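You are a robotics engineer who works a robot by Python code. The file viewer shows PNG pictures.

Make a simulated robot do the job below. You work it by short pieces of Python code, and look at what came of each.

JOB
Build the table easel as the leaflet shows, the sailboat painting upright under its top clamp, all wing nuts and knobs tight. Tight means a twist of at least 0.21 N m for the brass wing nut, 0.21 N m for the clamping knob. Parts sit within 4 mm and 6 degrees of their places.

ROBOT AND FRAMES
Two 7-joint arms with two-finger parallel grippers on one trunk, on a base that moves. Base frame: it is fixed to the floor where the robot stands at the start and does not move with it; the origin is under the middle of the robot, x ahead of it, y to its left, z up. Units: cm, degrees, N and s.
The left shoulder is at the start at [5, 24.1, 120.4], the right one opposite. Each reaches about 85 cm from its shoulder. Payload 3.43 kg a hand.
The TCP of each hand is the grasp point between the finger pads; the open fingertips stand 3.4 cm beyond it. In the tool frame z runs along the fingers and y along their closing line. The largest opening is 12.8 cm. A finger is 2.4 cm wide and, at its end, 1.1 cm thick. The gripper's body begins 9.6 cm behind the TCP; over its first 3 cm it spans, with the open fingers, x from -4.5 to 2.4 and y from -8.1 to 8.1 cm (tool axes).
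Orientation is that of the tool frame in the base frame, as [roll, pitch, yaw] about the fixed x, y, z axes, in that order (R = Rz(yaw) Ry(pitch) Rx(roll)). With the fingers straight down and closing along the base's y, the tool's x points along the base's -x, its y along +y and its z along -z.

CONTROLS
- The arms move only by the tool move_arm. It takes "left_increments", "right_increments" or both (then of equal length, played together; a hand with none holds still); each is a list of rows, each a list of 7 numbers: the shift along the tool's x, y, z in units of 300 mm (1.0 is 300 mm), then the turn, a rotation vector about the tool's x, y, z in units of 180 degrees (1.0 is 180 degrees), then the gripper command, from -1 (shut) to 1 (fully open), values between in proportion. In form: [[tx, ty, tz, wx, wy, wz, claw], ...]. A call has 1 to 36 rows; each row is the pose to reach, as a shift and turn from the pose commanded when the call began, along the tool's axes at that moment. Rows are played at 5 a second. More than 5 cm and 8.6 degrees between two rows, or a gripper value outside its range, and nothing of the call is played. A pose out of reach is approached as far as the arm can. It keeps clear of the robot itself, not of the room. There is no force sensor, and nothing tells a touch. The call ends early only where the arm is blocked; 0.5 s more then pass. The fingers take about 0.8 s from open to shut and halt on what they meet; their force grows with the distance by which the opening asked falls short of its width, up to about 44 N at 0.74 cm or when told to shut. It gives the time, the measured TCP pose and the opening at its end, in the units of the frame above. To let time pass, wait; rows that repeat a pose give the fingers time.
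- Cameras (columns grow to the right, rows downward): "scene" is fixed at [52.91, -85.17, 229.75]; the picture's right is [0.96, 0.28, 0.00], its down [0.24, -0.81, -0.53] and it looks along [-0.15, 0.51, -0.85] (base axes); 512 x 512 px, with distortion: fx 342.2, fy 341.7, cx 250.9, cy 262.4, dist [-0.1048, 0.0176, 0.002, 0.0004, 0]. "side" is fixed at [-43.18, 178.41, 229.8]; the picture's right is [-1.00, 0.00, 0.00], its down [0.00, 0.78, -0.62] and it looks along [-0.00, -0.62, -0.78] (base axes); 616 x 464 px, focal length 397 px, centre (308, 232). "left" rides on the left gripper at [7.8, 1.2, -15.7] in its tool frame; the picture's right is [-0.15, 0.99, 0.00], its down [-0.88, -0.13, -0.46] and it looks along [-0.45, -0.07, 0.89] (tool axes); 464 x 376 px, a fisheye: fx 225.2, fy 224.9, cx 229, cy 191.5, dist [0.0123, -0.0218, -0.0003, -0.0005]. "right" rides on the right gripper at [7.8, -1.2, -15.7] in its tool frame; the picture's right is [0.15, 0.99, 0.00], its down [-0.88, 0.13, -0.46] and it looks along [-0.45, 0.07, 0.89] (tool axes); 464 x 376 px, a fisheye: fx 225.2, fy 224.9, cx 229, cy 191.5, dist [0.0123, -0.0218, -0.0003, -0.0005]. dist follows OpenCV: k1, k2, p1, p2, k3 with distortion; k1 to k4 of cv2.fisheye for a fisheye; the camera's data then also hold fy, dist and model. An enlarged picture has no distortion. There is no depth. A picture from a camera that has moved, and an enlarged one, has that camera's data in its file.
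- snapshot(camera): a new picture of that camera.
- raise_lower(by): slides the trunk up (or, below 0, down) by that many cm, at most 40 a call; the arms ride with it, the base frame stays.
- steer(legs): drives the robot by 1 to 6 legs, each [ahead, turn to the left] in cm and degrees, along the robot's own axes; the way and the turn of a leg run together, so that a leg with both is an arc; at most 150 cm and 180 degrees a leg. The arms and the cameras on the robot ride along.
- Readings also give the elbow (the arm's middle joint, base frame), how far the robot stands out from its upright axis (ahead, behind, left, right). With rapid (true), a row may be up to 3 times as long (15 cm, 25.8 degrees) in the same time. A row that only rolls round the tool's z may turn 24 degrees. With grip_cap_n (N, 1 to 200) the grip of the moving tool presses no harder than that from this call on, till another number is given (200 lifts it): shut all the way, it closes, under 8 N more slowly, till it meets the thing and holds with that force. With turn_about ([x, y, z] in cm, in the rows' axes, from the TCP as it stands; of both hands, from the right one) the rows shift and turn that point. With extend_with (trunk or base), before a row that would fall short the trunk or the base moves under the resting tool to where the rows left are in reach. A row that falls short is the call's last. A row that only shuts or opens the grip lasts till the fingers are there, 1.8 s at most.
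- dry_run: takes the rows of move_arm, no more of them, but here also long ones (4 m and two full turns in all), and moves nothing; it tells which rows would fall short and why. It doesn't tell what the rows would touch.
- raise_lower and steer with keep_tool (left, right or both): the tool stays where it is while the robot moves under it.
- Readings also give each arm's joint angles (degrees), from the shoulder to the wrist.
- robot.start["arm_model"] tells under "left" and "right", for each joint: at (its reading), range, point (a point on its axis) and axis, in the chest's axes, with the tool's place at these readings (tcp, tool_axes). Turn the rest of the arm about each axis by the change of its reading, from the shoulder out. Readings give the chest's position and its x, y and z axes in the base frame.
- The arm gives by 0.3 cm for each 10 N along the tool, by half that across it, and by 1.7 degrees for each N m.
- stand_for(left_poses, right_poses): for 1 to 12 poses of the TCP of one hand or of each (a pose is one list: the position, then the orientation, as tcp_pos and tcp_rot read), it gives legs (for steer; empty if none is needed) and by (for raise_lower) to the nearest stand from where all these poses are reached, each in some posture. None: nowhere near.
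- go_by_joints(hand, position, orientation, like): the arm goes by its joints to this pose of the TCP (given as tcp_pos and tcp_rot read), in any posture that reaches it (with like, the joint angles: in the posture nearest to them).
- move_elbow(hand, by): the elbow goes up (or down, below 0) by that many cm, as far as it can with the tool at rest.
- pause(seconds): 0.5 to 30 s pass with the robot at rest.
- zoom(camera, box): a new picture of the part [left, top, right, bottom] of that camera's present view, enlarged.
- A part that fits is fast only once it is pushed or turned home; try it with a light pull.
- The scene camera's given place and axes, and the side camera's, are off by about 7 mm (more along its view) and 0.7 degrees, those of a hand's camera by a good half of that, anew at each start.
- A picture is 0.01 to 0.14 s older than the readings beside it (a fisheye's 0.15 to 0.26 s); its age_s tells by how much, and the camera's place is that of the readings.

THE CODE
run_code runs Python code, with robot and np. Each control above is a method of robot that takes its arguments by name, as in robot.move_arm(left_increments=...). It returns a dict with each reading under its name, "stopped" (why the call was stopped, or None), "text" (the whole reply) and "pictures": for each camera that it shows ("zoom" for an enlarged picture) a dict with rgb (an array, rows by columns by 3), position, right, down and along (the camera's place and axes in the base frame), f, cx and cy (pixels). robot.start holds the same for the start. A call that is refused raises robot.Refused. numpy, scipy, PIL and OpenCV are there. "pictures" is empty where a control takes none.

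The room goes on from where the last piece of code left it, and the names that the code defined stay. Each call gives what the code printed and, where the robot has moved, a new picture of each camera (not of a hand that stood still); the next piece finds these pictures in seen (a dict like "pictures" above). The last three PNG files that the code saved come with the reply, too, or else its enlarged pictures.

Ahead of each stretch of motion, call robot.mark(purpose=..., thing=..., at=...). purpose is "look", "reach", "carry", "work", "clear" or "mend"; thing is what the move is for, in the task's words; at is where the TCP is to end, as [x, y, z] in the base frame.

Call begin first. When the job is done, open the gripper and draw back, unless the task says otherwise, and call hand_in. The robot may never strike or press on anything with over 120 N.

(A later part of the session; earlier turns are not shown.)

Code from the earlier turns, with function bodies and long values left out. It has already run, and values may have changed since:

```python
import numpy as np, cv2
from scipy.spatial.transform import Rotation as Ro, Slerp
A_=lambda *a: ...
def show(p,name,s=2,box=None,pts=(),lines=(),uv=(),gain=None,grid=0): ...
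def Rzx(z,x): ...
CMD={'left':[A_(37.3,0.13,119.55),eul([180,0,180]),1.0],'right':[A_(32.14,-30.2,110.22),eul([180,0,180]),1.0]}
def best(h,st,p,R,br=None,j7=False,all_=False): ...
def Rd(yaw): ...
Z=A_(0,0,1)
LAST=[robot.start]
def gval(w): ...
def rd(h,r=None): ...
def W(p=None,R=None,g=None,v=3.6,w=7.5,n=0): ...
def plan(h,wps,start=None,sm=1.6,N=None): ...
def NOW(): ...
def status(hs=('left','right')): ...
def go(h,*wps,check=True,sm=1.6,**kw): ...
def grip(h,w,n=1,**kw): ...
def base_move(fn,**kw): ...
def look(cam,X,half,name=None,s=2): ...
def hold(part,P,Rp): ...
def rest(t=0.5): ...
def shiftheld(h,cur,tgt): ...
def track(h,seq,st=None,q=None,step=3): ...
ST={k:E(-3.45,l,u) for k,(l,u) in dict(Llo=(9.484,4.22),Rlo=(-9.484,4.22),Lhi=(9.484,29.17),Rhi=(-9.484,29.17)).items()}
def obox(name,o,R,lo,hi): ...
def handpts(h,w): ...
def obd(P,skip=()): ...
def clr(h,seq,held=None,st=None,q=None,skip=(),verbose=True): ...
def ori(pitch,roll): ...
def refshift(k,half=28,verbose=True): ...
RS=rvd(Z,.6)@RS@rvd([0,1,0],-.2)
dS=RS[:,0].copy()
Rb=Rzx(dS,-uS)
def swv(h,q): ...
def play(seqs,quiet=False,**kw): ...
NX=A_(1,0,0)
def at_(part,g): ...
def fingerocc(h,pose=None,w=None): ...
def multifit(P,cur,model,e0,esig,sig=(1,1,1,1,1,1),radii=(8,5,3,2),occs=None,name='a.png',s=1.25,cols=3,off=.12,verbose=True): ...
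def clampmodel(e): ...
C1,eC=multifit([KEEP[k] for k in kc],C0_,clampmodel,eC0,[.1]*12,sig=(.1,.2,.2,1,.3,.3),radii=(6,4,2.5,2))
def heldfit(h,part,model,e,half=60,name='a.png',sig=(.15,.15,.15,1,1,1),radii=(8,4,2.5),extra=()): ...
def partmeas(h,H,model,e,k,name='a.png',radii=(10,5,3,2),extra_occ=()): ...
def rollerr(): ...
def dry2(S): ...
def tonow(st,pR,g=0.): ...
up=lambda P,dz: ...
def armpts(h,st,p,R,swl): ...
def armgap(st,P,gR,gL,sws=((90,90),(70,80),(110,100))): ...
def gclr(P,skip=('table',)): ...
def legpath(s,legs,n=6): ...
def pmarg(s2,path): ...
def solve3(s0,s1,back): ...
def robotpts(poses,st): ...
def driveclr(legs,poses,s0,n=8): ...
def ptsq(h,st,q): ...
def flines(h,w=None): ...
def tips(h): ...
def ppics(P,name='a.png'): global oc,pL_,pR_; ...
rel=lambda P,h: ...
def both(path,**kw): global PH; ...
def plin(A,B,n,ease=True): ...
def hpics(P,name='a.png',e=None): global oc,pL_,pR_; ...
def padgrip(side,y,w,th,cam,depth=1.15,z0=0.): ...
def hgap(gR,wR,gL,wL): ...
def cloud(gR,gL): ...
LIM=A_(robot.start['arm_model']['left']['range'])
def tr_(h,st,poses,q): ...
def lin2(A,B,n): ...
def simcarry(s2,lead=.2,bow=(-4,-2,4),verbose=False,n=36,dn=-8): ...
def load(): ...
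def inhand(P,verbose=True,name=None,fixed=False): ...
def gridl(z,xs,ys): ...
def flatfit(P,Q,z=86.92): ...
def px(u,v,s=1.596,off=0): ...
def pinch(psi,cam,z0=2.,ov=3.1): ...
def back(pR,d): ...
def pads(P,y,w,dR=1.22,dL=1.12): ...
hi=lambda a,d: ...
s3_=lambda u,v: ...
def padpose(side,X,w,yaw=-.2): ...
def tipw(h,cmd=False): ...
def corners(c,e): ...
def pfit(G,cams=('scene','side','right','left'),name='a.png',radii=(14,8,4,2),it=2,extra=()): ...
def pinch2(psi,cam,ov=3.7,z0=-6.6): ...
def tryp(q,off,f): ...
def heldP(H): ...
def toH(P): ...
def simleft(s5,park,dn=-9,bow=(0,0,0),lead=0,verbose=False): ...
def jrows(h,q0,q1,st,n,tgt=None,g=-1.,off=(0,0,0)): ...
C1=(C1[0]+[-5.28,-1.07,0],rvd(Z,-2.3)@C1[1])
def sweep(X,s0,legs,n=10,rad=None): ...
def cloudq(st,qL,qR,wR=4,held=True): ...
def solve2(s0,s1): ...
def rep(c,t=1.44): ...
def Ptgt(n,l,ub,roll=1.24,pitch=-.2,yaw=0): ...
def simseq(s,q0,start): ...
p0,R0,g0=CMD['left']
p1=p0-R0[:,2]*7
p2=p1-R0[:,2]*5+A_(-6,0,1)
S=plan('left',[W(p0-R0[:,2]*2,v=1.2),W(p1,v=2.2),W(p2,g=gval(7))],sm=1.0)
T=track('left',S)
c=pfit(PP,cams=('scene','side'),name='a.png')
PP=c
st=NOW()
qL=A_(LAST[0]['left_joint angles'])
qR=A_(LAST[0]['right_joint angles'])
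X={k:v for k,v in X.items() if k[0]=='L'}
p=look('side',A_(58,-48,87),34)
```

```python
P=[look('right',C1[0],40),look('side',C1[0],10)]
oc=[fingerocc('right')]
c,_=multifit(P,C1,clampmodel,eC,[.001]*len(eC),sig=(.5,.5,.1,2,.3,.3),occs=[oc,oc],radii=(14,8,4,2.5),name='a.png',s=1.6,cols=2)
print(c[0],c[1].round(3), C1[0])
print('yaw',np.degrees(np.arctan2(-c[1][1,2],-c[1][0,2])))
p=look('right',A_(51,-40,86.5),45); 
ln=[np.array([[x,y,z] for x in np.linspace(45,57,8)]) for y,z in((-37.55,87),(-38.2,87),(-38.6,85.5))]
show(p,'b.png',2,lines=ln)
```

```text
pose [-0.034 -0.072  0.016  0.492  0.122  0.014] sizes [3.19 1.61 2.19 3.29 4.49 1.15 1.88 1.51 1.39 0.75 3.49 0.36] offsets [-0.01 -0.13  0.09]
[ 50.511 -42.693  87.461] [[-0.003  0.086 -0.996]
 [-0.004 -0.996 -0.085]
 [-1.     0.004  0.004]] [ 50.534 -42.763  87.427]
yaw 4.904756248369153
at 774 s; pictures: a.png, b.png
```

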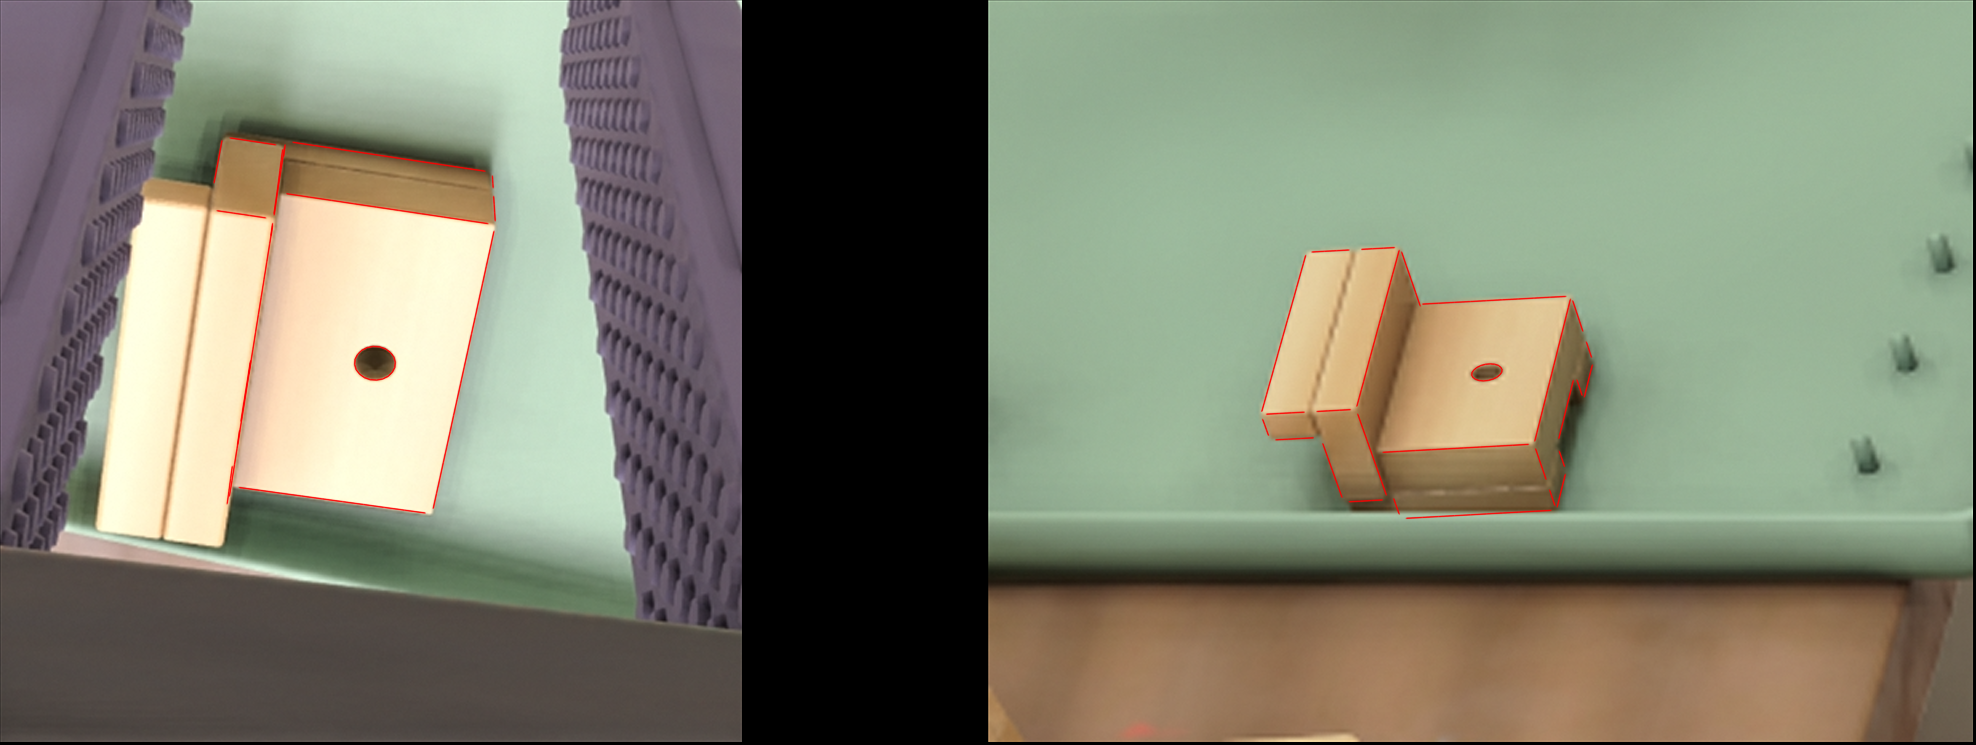

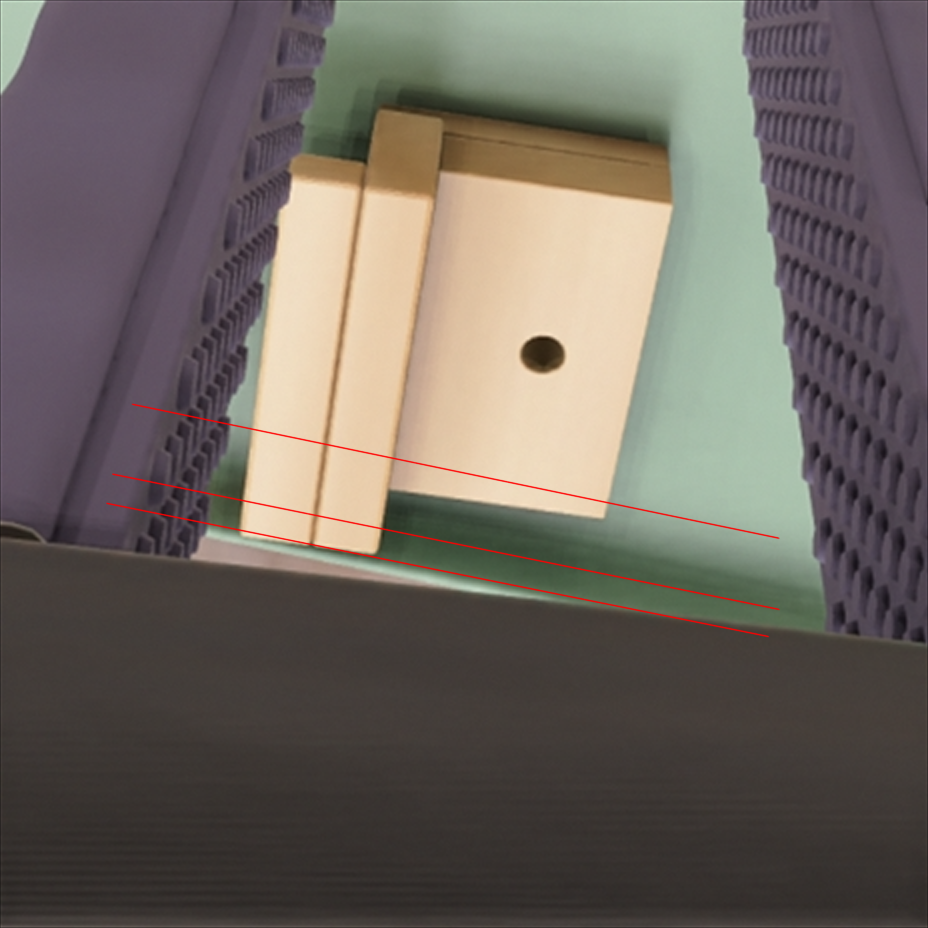

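```python
C1=c
gC=(A_(1.5-3.4,0,0),Rzx(NX,-Z)); print(Rzx(NX,-Z))
pg,Rg=at_(C1,gC); yaw=np.degrees(np.arctan2(-Rg[1,0],-Rg[0,0])); Rg=Rd(yaw); print(pg,yaw)
pre=pg+[0,-.1,4.6]
S=plan('right',[W(A_(51.5,-47,97.5),Rd(150),g=gval(7.3)),W(pre,Rg)])
T=track('right',S); print(len(S),T[-1].round(0),T[:,7].max()); print(clr('right',S)); print(dry2({'right':S}))
```

```text
[[-0.  0.  1.]
 [-0.  1.  0.]
 [-1.  0.  0.]]
[ 50.518 -42.685  89.361] -175.09524375163087
14 [  83.   80.  -89.  124.   85.  -86. -104.    0.] 0.01855738129935171
0 [ 53.  -54.5 100.9] [ 89 100 -82 121  94 -96 -40] m 19 e0.0 
1 [ 52.9 -53.7 100.5] [ 89  99 -83 122  94 -95 -45] m 20 e0.0 
2 [ 52.6 -52.6 100. ] [ 88  97 -83 122  93 -94 -50] m 20 e0.0 
3 [ 52.4 -51.6  99.5] [ 88  96 -84 123  93 -93 -55] m 21 e0.0 
4 [ 52.2 -50.5  99.1] [ 88  94 -84 123  92 -93 -60] m 20 e0.0 
5 [ 52.  -49.4  98.6] [ 87  92 -85 124  92 -92 -65] m 20 e0.0 fing 5.7 clamp;
6 [ 51.8 -48.4  98.1] [ 87  91 -85 124  91 -91 -70] m 20 e0.0 fing 5.2 clamp;
7 [ 51.6 -47.3  97.6] [ 86  89 -86 124  90 -90 -75] m 20 e0.0 fing 4.7 clamp;
8 [ 51.4 -46.4  97. ] [ 86  87 -86 124  89 -90 -81] m 19 e0.0 fing 4.1 clamp;
9 [ 51.2 -45.5  96.3] [ 85  85 -87 124  89 -89 -86] m 19 e0.0 fing 3.4 clamp;
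10 [ 51.  -44.7  95.5] [ 84  84 -88 124  88 -88 -92] m 20 e0.0 fing 2.6 clamp;
11 [ 50.8 -43.8  94.8] [ 83  82 -88 124  87 -87 -97] m 20 e0.0 fing 1.9 clamp;
12 [ 50.6 -43.1  94.2] [  83   81  -89  124   86  -86 -102] m 20 e0.0 fing 1.3 clamp;
13 [ 50.5 -42.8  94. ] [  83   80  -89  124   85  -86 -104] m 20 e0.0 fing 1.1 clamp;
(array([[  89.036,  100.136,  -82.156,  120.972,   93.953,  -95.53 ,  -40.429,    0.002],
       [  88.736,   98.95 ,  -82.629,  121.586,   93.617,  -94.851,  -44.638,    0.019],
       [  88.355,   97.394,  -83.176,  122.176,   93.144,  -94.069,  -49.72 ,    0.   ],
       [  87.954,   95.788,  -83.702,  122.712,   92.643,  -93.307,  -54.798,    0.   ],
       [  87.536,   94.108,  -84.206,  123.158,   92.103,  -92.572,  -59.886,    0.   ],
       [  87.106,   92.36 ,  -84.691,  123.514,   91.527,  -91.866,  -64.989,    0.   ],
       [  86.666,   90.549,  -85.158,  123.779,   90.918,  -91.192,  -70.112,    0.   ],
       [  86.19 ,   88.722,  -85.641,  123.955,   90.254,  -90.494,  -75.302,    0.   ],
       [  85.579,   87.033,  -86.236,  124.053,   89.446,  -89.593,  -80.698,    0.   ],
       [  84.864,   85.432,  -86.911,  124.069,   88.523,  -88.552,  -86.247,    0.   ],
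       [  84.148,   83.787,  -87.575,  123.995,   87.577,  -87.547,  -91.823,    0.   ],
       [  83.441,   82.092,  -88.227,  123.831,   86.617,  -86.585,  -97.423,    0.   ],
       [  82.858,   80.663,  -88.764,  123.662,   85.811,  -85.806, -102.08 ,    0.018],
       [  82.634,   80.066,  -88.975,  123.533,   85.489,  -85.517, -103.973,    0.003]]), [{'fing': (np.float64(10.022485711779302), 'clamp'), 'body': (np.float64(21.194872278272083), 'clamp'), 'cam': (np.float64(28.20197925461953), 'tray'), 'arm': (np.float64(19.443589815192297), 'wallR')}, {'fing': (np.float64(8.98211701636929), 'clamp'), 'body': (np.float64(20.62707653706432), 'paint'), 'cam': (np.float64(27.37711095683108), 'clamp'), 'arm': (np.float64(19.780637110123905), 'wallR')}, {'fing': (np.float64(7.832621837157165), 'clamp'), 'body': (np.float64(18.822714517630704), 'paint'), 'cam': (np.float64(26.385127913433443), 'clamp'), 'arm': (np.float64(20.23948167625943), 'wallR')}, {'fing': (np.float64(6.867366277106667), 'clamp'), 'body': (np.float64(17.20429823314888), 'paint'), 'cam': (np.float64(25.456753619432167), 'clamp'), 'arm': (np.float64(20.732978697709797), 'wallR')}, {'fing': (np.float64(6.17225446729046), 'clamp'), 'body': (np.float64(15.816282172932343), 'paint'), 'cam': (np.float64(24.60803287800265), 'clamp'), 'arm': (np.float64(20.760616816360333), 'paint')}, {'fing': (np.float64(5.690738342178662), 'clamp'), 'body': (np.float64(14.703373054896398), 'paint'), 'cam': (np.float64(23.367745988307256), 'paint'), 'arm': (np.float64(19.773539243981617), 'paint')}, {'fing': (np.float64(5.215845212304842), 'clamp'), 'body': (np.float64(13.903212283503882), 'paint'), 'cam': (np.float64(21.64737995352888), 'paint'), 'arm': (np.float64(18.807442751453276), 'paint')}, {'fing': (np.float64(4.714314373147317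), 'clamp'), 'body': (np.float64(13.450684256299027), 'paint'), 'cam': (np.float64(19.97498785833931), 'paint'), 'arm': (np.float64(17.880318981507497), 'paint')}, {'fing': (np.float64(4.087075847593141), 'clamp'), 'body': (np.float64(13.035123811428452), 'paint'), 'cam': (np.float64(18.436828669366594), 'paint'), 'arm': (np.float64(17.046777875347537), 'paint')}, {'fing': (np.float64(3.3642401016710863), 'clamp'), 'body': (np.float64(12.23497225090915), 'paint'), 'cam': (np.float64(17.026106638890464), 'paint'), 'arm': (np.float64(16.295537032833494), 'paint')}, {'fing': (np.float64(2.636392149330888), 'clamp'), 'body': (np.float64(11.183408455717167), 'paint'), 'cam': (np.float64(15.630980406714023), 'paint'), 'arm': (np.float64(15.564236924429832), 'paint')}, {'fing': (np.float64(1.9085441969906896), 'clamp'), 'body': (np.float64(10.418512346085327), 'paint'), 'cam': (np.float64(13.943578785874218), 'paint'), 'arm': (np.float64(14.84381222720799), 'paint')}, {'fing': (np.float64(1.3032709600926893), 'clamp'), 'body': (np.float64(10.036439698346436), 'paint'), 'cam': (np.float64(12.236796968325278), 'paint'), 'arm': (np.float64(14.253850374285925), 'paint')}, {'fing': (np.float64(1.0611616653335005), 'clamp'), 'body': (np.float64(9.95024409801544), 'paint'), 'cam': (np.float64(11.517908685079782), 'paint'), 'arm': (np.float64(14.020372351054249), 'paint')}])
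every row is in reach
at 774 s; pictures: scene, side
```

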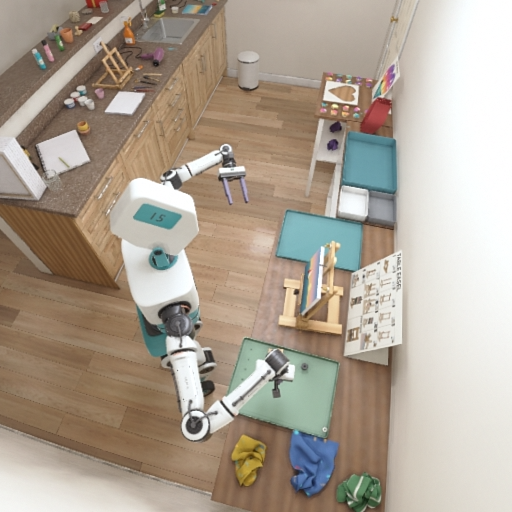

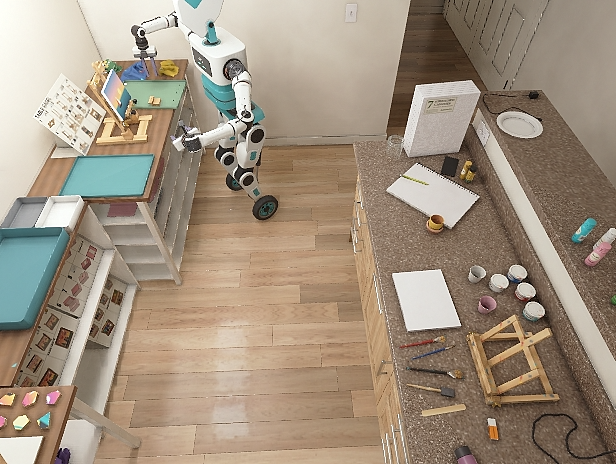

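```python
robot.mark(purpose='reach',thing='top clamp',at=pg.round(1).tolist())
play({'right':S}); rest()
pT,RT=rd('right'); H0=(RT.T@(C1[0]-pT),RT.T@C1[1]); print('expected',H0[0])
Hh=heldfit('right',H0,clampmodel,eC,half=62,sig=(.03,.3,.3,2,.2,.2),radii=(12,7,4,2.5))
print('seen',Hh[0],np.degrees(Ro.from_matrix(Hh[1]@gC[1]).as_rotvec()))
p=look('right',A_(51,-40.5,86.5),55)
ln=[np.array([[x,y,z] for x in np.linspace(45,57,8)]) for y,z in((-37.55,87),(-37.7,85.5))]
show(p,'b.png',2,lines=ln)
```

```text
right t 777.7 pos [ 50.54 -42.86  93.89] err(tool) [0.016 0.077 0.071] [ 0.  -0.3  0. ] w 7.26 q [  78   80  -84  123   85  -86 -104] chest z 120.97
expected [-0.001 -0.149  6.439]
fit [-0.015  0.152 -0.018 -0.076  0.075  0.011] sd [0.018 0.004 0.007 0.064 0.132 0.182] n 133 / 133 mad 0.12
seen [0.017 0.003 6.423] [-0.33   0.165 -0.081]
at 778 s; pictures: scene, right, side, a.png, b.png
```

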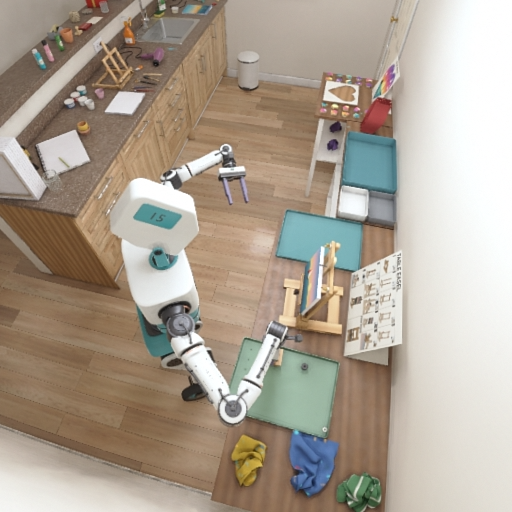

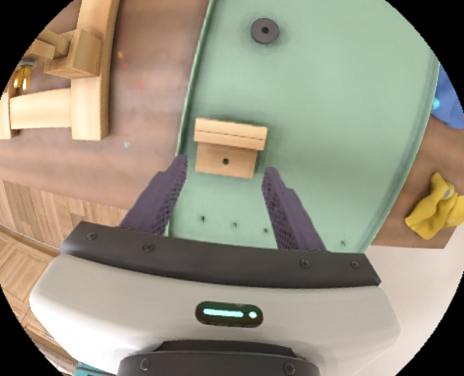

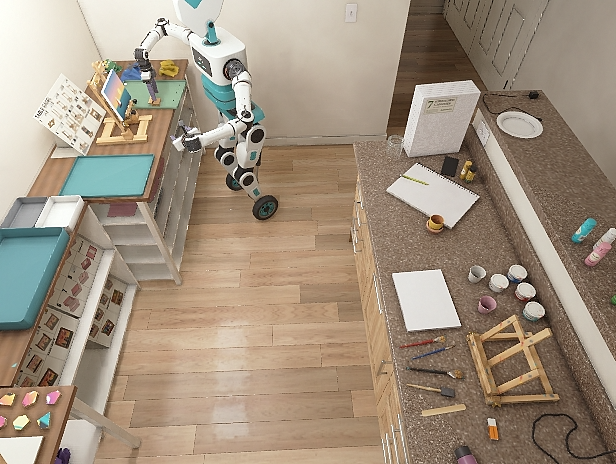

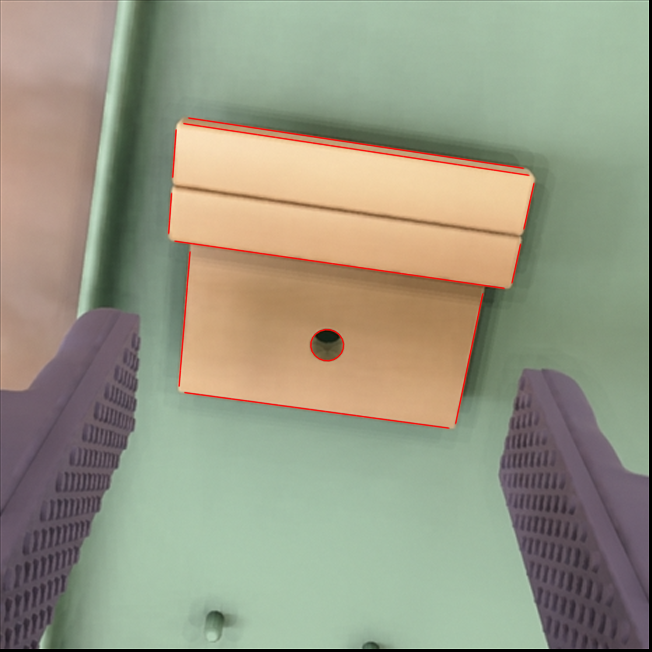

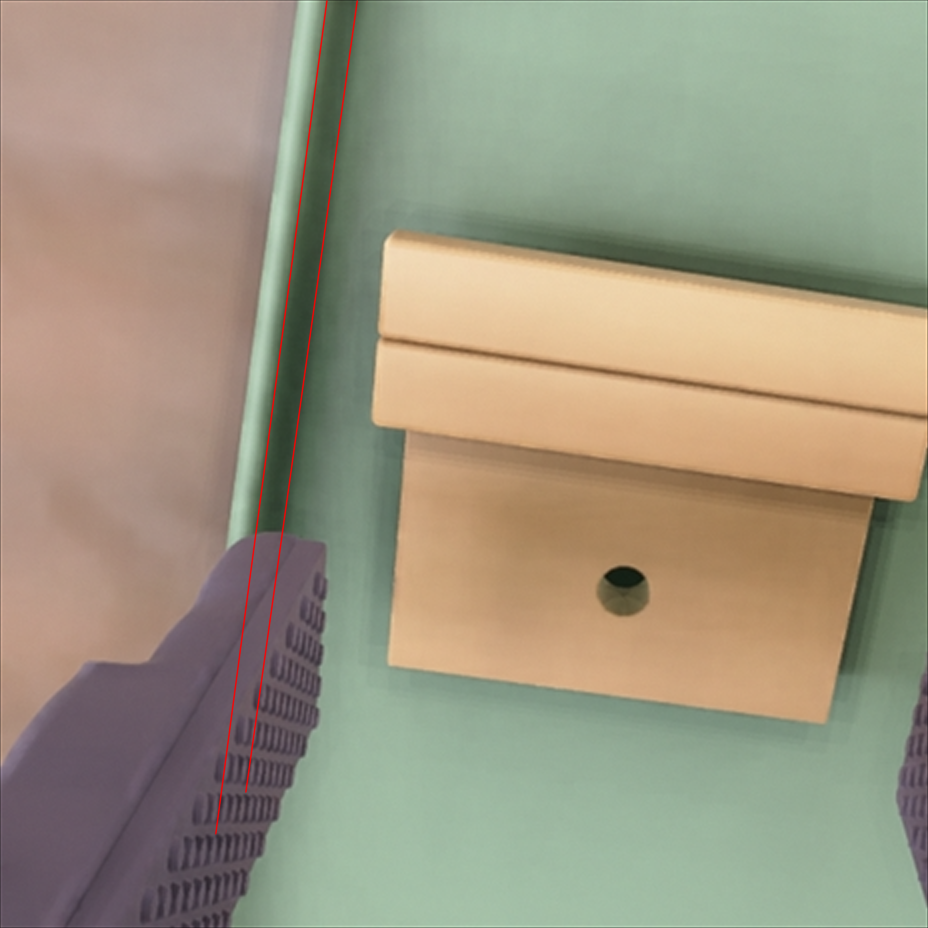

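```python
pT,RT=rd('right'); tgt=pT+RT@A_(Hh[0][0],Hh[0][1],Hh[0][2]-1.9)
go('right',W(pT+RT@A_(0,0,2.8),v=1.6),W(tgt,v=.9),sm=1)
grip('right',0,grip_cap_n=30); rest()
HC=heldfit('right',(A_(0,0,1.9),Hh[1]),clampmodel,eC,half=75,sig=(.15,.1,.15,1,1,1),radii=(12,7,4,2.5))
print(HC[0],np.degrees(Ro.from_matrix(HC[1]@gC[1]).as_rotvec()))
```

```text
right t 779.5 pos [ 50.58 -43.04  89.38] err(tool) [ 0.01   0.196 -0.003] [ 0.  -0.4  0. ] w 7.26 q [  77   79  -92  121   80  -79 -104] chest z 121.13
right t 781.1 pos [ 50.53 -43.02  89.4 ] err(tool) [-0.038  0.172 -0.023] [0.1 0.  0.1] w 6.34 q [  77   79  -92  122   80  -79 -104] chest z 121.13
fit [ 0.022 -0.002  0.017 -0.273 -0.432  0.14 ] sd [0.017 0.008 0.007 0.091 0.133 0.315] n 115 / 115 mad 0.09
[-0.017 -0.002  1.922] [-0.471 -0.267 -0.353]
at 782 s; pictures: scene, right, side, a.png
```

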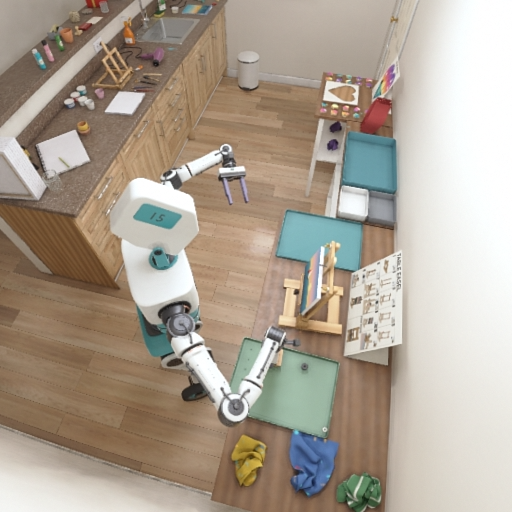

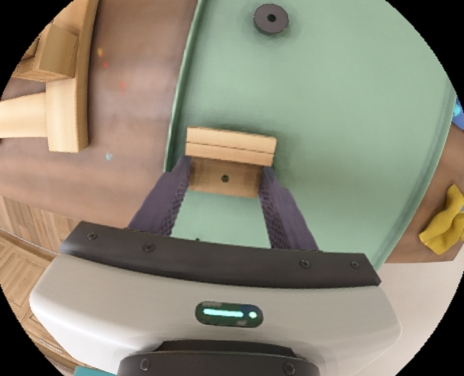

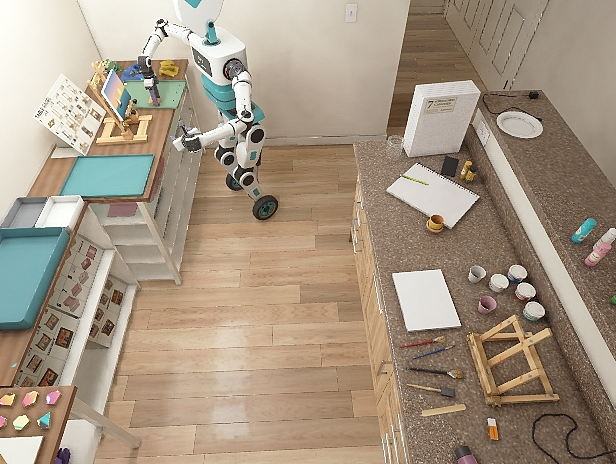

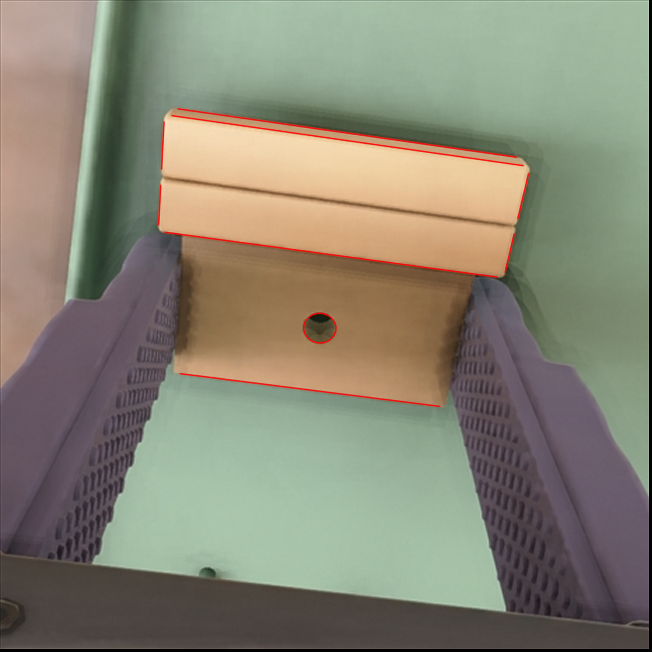

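```python
HCP=np.array([[x,y,z] for x in(-1.4,1.88) for y in(-3.5,0,3.5) for z in(-4.5,1.6)])@HC[1].T+HC[0]
pS,RSs=hold(HC,ST['Chi']-dS*2.1,RS); print(pS,np.degrees(Ro.from_matrix(Rb.T@RSs).as_rotvec()))
def evalpath(wps,held=None,q=None,start=None,w=6.4,skip=('clamp','tray','table','k2'),nend=2,st=None):
    S=plan('right',wps,start=start); T=track('right',S,q=q,st=st)
    m=np.minimum(T[:,:6]-LIM[:6,0],LIM[:6,1]-T[:,:6]).min(0)
    HPt=np.vstack(list(handpts('right',w).values())+([held] if held is not None else []))
    d=min(obd(HPt@R.T+p,skip)[0] for p,R,g in S[:len(S)-nend])
    return S,T,m,d
import time; t0=time.time()
p0=CMD['right'][0]; rng=np.random.default_rng(0)
def mk(x): return [W(p0+[0,0,5],v=2.5),W(A_(*x[:3]),ori(x[3],x[4])),W(A_(*x[5:8]),ori(x[8],x[9])),W(pS-dS*1.2,RSs),W(pS,v=1)]
def score(x,q=None):
    S,T,m,d=evalpath(mk(x),HCP,q=q,nend=4); return min(m.min(),15)+2*min(d,3.5)-.25*len(S)-20*max(T[:,7].max()-.1,0),len(S),m.round(0),round(d,1),T[-1].round(0)
x=A_(52,-41,108,.3,-130,50,-27,120,.7,-50); b=score(x); print(b,time.time()-t0)
for i in range(150):
    xn=x+rng.normal(size=10)*A_(2,2,2,.06,12,2,2,2,.06,12)*(1 if i<90 else .5); s=score(xn)
    if s[0]>b[0]: x,b=xn,s
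    if time.time()-t0>45: break
print(i,x.round(2),b)
```

```text
[ 56.28  -15.565 122.769] [0.471 0.267 0.353]
(np.float64(-4.085189477464753), 31, array([50., 45., 44.,  5., 79.,  1.]), np.float64(2.7), array([ 114.,   22., -103.,  111.,   39., -113.,  108.,    0.])) 0.13855504989624023
149 [  49.01  -33.46  111.83    0.27 -101.96   48.79  -25.08  124.62    0.73  -27.01] (np.float64(0.25), 31, array([43., 44., 41., 12., 75.,  1.]), np.float64(4.3), array([ 118.,   22., -106.,  111.,   42., -110.,  110.,    0.]))
at 782 s; pictures: none, as the robot has not moved
```

```python
print(LAST[0]['right_elbow'],swv('right',A_(LAST[0]['right_joint angles'])))
q,sw,B,sc,El=best('right',NOW(),*CMD['right'][:2],j7=True,all_=True)
for a in (100,110,120,130,140):
    m=np.where((B==0)&(sw==a))[0]
    if len(m):
        q0=q[m[0]]; print(a,q0.round(0),ptsq('right',NOW(),q0)[0][13].round(1),score(x,q0))
print(dry2({'right':plan('right',mk(x))}))
```

```text
[43.91, -71.96, 118.96] 95.48995601975508
100 [  96.   78. -113.  122.   82.  -75. -103.] [ 44.5 -71.1 121.1] (np.float64(1.8451968868376127), 31, array([41., 44., 35., 12., 71.,  3.]), np.float64(4.3), array([ 119.,   21., -108.,  111.,   44., -109.,  112.,    0.]))
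110 [ 123.   73. -144.  122.   86.  -66. -102.] [ 45.1 -69.7 125.3] (np.float64(2.4559347574770243), 31, array([14., 32.,  3., 12., 63., 25.]), np.float64(4.3), array([ 141.,    9., -131.,  111.,   63.,  -90.,  127.,    0.]))
120 [ 134.   65. -160.  122.   90.  -57. -102.] [ 45.5 -67.6 129.3] (np.float64(0.25), 31, array([12., 31.,  1., 12., 63., 27.]), np.float64(4.3), array([ 142.,    8., -133.,  111.,   64.,  -88.,  128.,    0.]))
130 [ 139.   57. -169.  122.   95.  -48. -102.] [ 45.7 -64.9 132.8] (np.float64(0.25), 31, array([12., 31.,  1., 12., 63., 27.]), np.float64(4.3), array([ 142.,    8., -133.,  111.,   64.,  -88.,  128.,    0.]))
140 [ 141.   48. -176.  122.  101.  -39. -104.] [ 45.5 -61.6 135.9] (np.float64(-4.681465130015064), 31, array([12., 31.,  1., 12., 63., 27.]), np.float64(4.3), array([ 143.,    8., -133.,  111.,   64.,  -88.,  128.,    0.]))
every row is in reach
at 782 s; pictures: scene, side
```

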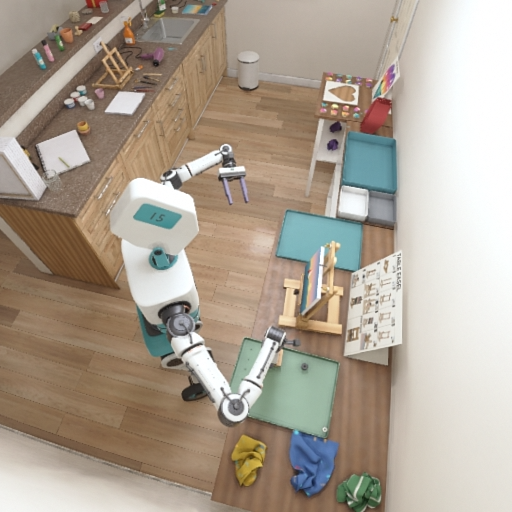

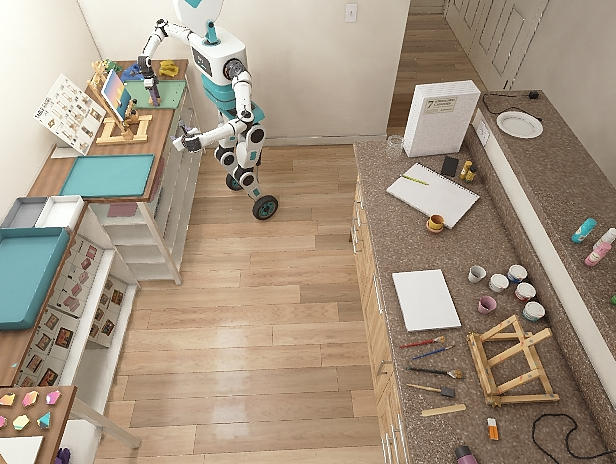

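```python
pS,RSs=hold(HC,ST['Chi']-dS*2.3,RS)
S=plan('right',mk(x)); print(len(S))
robot.mark(purpose='carry',thing='top clamp',at=pS.round(1).tolist())
play({'right':S}); rest(); status(['right']); print(LAST[0]['right_elbow'],swv('right',A_(LAST[0]['right_joint angles'])))
HC2=heldfit('right',HC,clampmodel,eC,half=75,sig=(.15,.1,.15,1,1,1),radii=(7,4,2.5),name='b.png'); print(HC2[0])
cc=partmeas('right',HC2,clampmodel,eC,'Chi')
```

```text
31
right t 788.3 pos [ 56.21 -15.67 122.7 ] err(tool) [ 0.084 -0.097  0.138] [-0.21  0.23 -0.01] w 6.34 q [ 131   16 -120  111   54 -100  120] chest z 121.09
right t 788.8 pos [ 56.19 -15.68 122.71] err(tool) [ 0.078 -0.105  0.116] [-0.21  0.23 -0.04] w 6.34 q [ 131   16 -120  111   54 -100  120] chest z 121.09
[42.57, -43.78, 139.97] 130.83919969209796
fit [ 0.033 -0.001  0.008  0.039  0.225 -0.032] sd [0.022 0.011 0.01  0.13  0.163 0.38 ] n 110 / 115 mad 0.27
[-0.025 -0.003  1.956]
fit - readings [ 0.024  0.015 -0.005] | stud tip - hole (back of block) n l u [0.977 0.085 0.089] turn [ 0.113  0.262 -0.016]
at 789 s; pictures: scene, right, side, b.png, a.png
```

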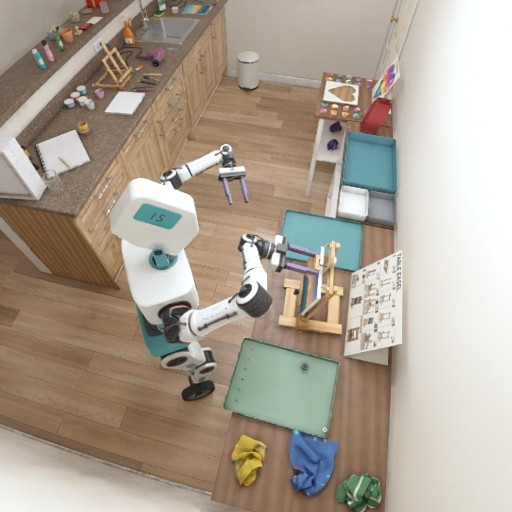

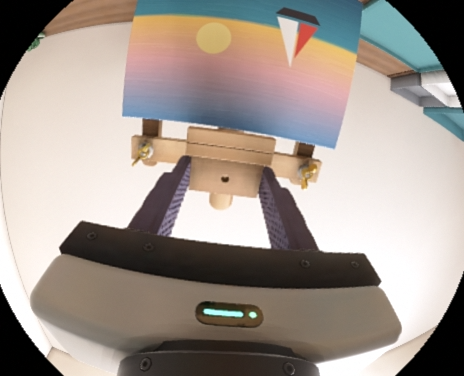

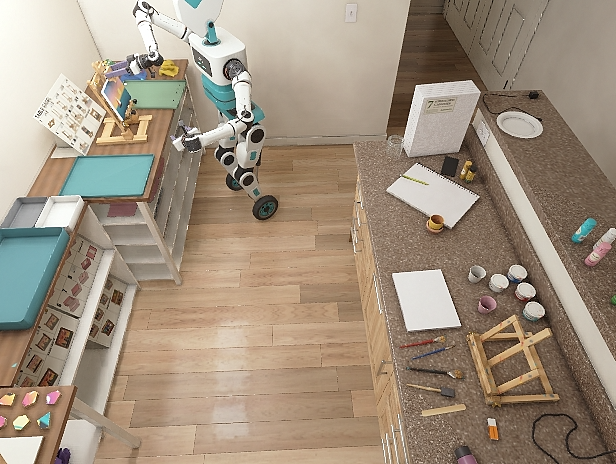

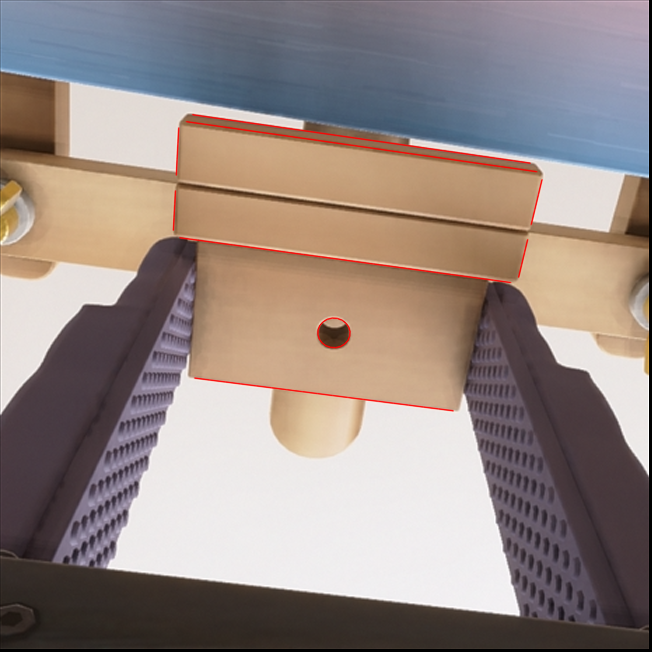

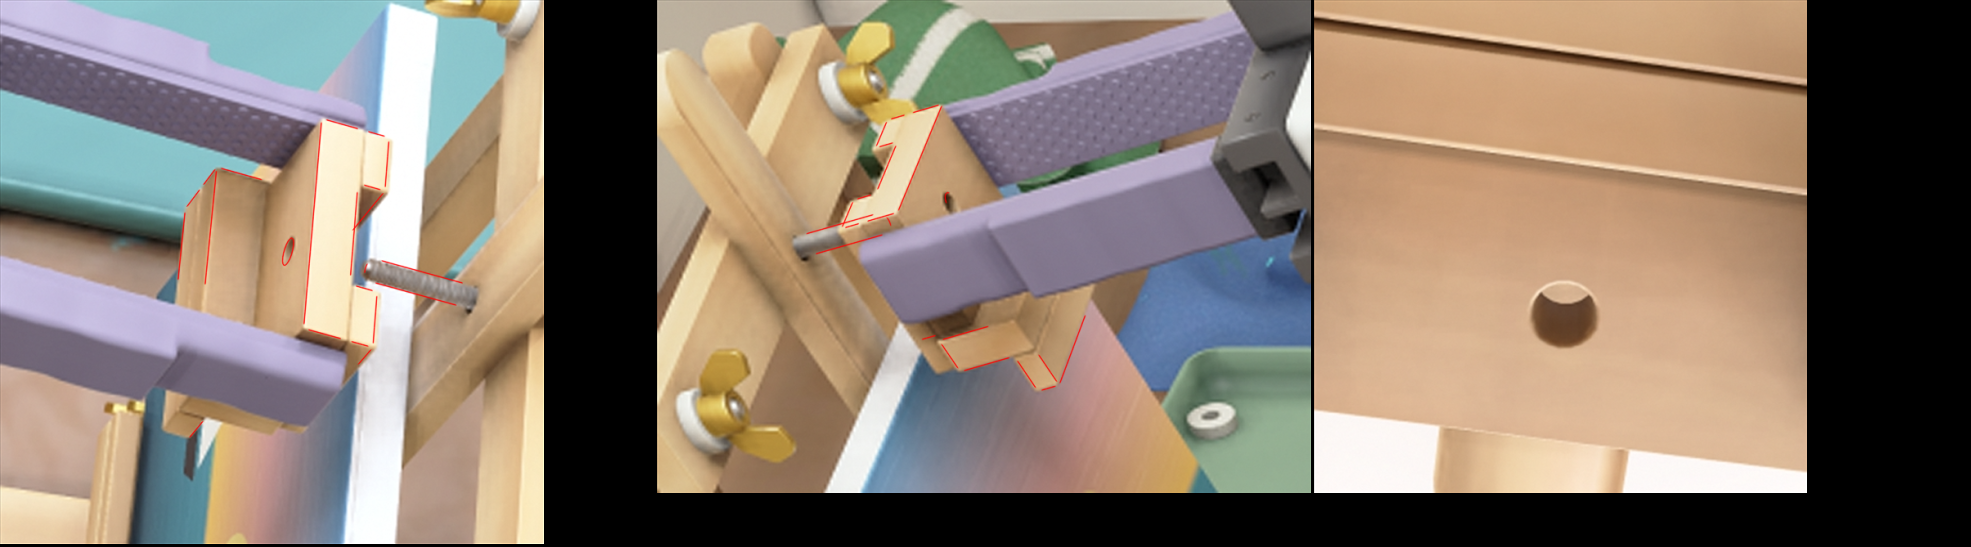

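```python
HC=HC2
def cstep(cc,over,R=None,v=.3,pre=True):
    R=RS if R is None else R
    tgt=(ST['Chi']+dS*(over-eC[5]),R); t2=shiftheld('right',cc,tgt)
    now=dS@(cc[0]+cc[1][:,0]*eC[5]-ST['Chi'])
    w=[W(t2[0]-dS*(over+.3),t2[1],n=2)] if now<-.5 else []
    go('right',*w,W(t2[0],t2[1],v=v),sm=1); rest()
robot.mark(purpose='work',thing='top clamp',at=hold(HC,ST['Chi']+dS*1.8,RS)[0].round(1).tolist())
cstep(cc,.4)
cc=partmeas('right',HC,clampmodel,eC,'Chi'); refshift('Ctop'); print(rollerr())
```

```text
right t 790.3 pos [ 57.54 -15.51 122.66] err(tool) [-0.097 -0.153  0.076] [-0.15 -0.01 -0.31] w 6.34 q [ 130   16 -121  109   52  -98  119] chest z 121.09
fit - readings [ 0.099  0.088 -0.124] | stud tip - hole (back of block) n l u [-0.416 -0.018 -0.065] turn [-0.231 -0.223 -0.189]
Ctop shift (n,l,u) [-0.024 -0.006  0.021] [0.99, 0.92] 0.3
(array([-0.06, -0.01, -0.24]), array([-0.09, -0.15,  0.06]))
at 791 s; pictures: scene, right, side, a.png
```

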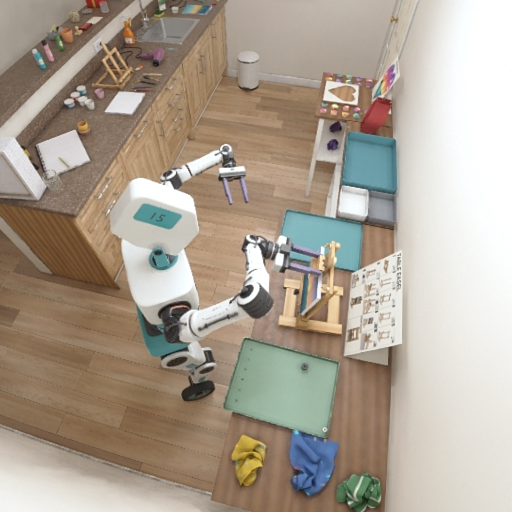

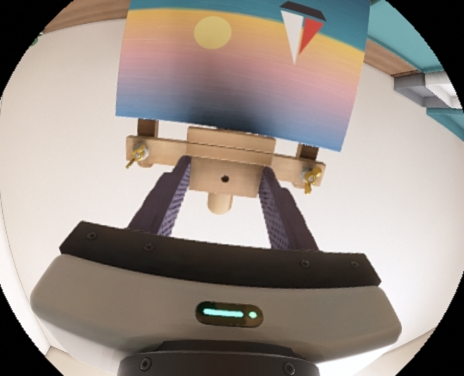

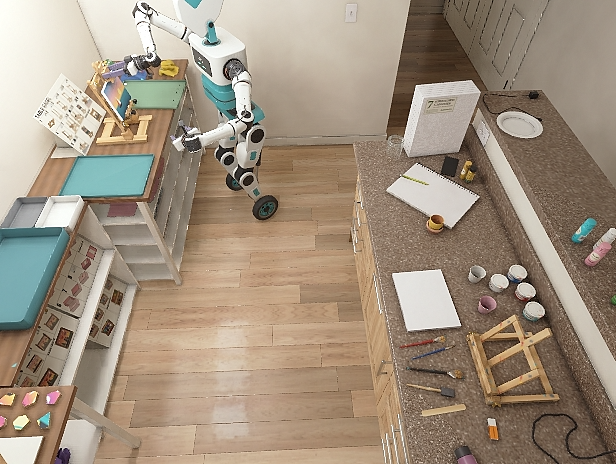

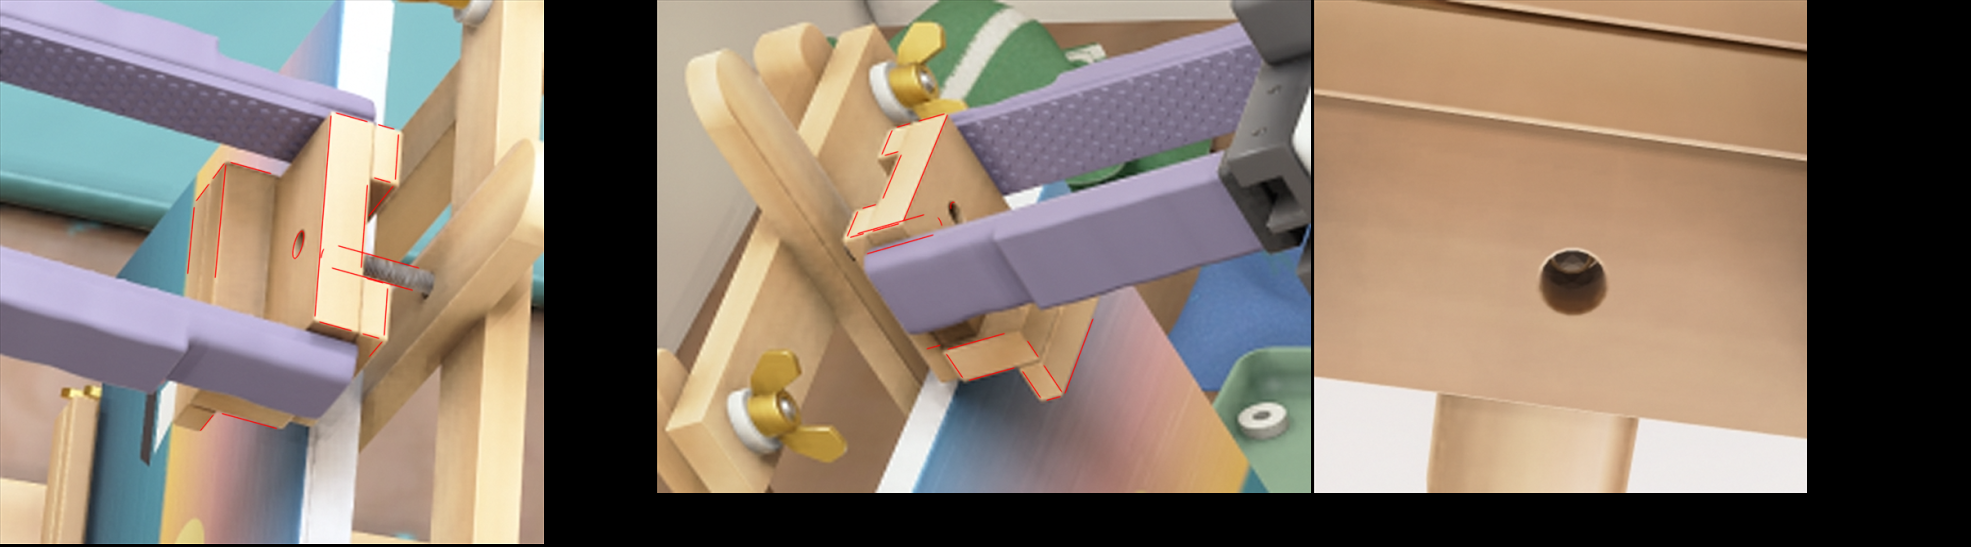

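```python
cstep(cc,2.0,v=.45)
cc=partmeas('right',HC,clampmodel,eC,'Chi'); refshift('Ctop'); print(rollerr())
p=look('scene',ST['Chi']+dS*2.5,16); show(p,'b.png',2.5)
```

```text
right t 792.3 pos [ 59.08 -15.35 122.11] err(tool) [ 0.047 -0.119  0.123] [ 0.08 -0.24 -0.05] w 6.34 q [ 129   18 -122  108   50  -96  118] chest z 121.09
fit - readings [0.057 0.047 0.031] | stud tip - hole (back of block) n l u [-2.01   0.019 -0.04 ] turn [ 0.143 -0.183 -0.126]
Ctop shift (n,l,u) [-0.018 -0.004  0.014] [0.99, 0.96] 0.3
(array([-0.12, -0.13, -0.07]), array([ 0.03, -0.13,  0.11]))
at 793 s; pictures: scene, right, side, a.png, b.png
```

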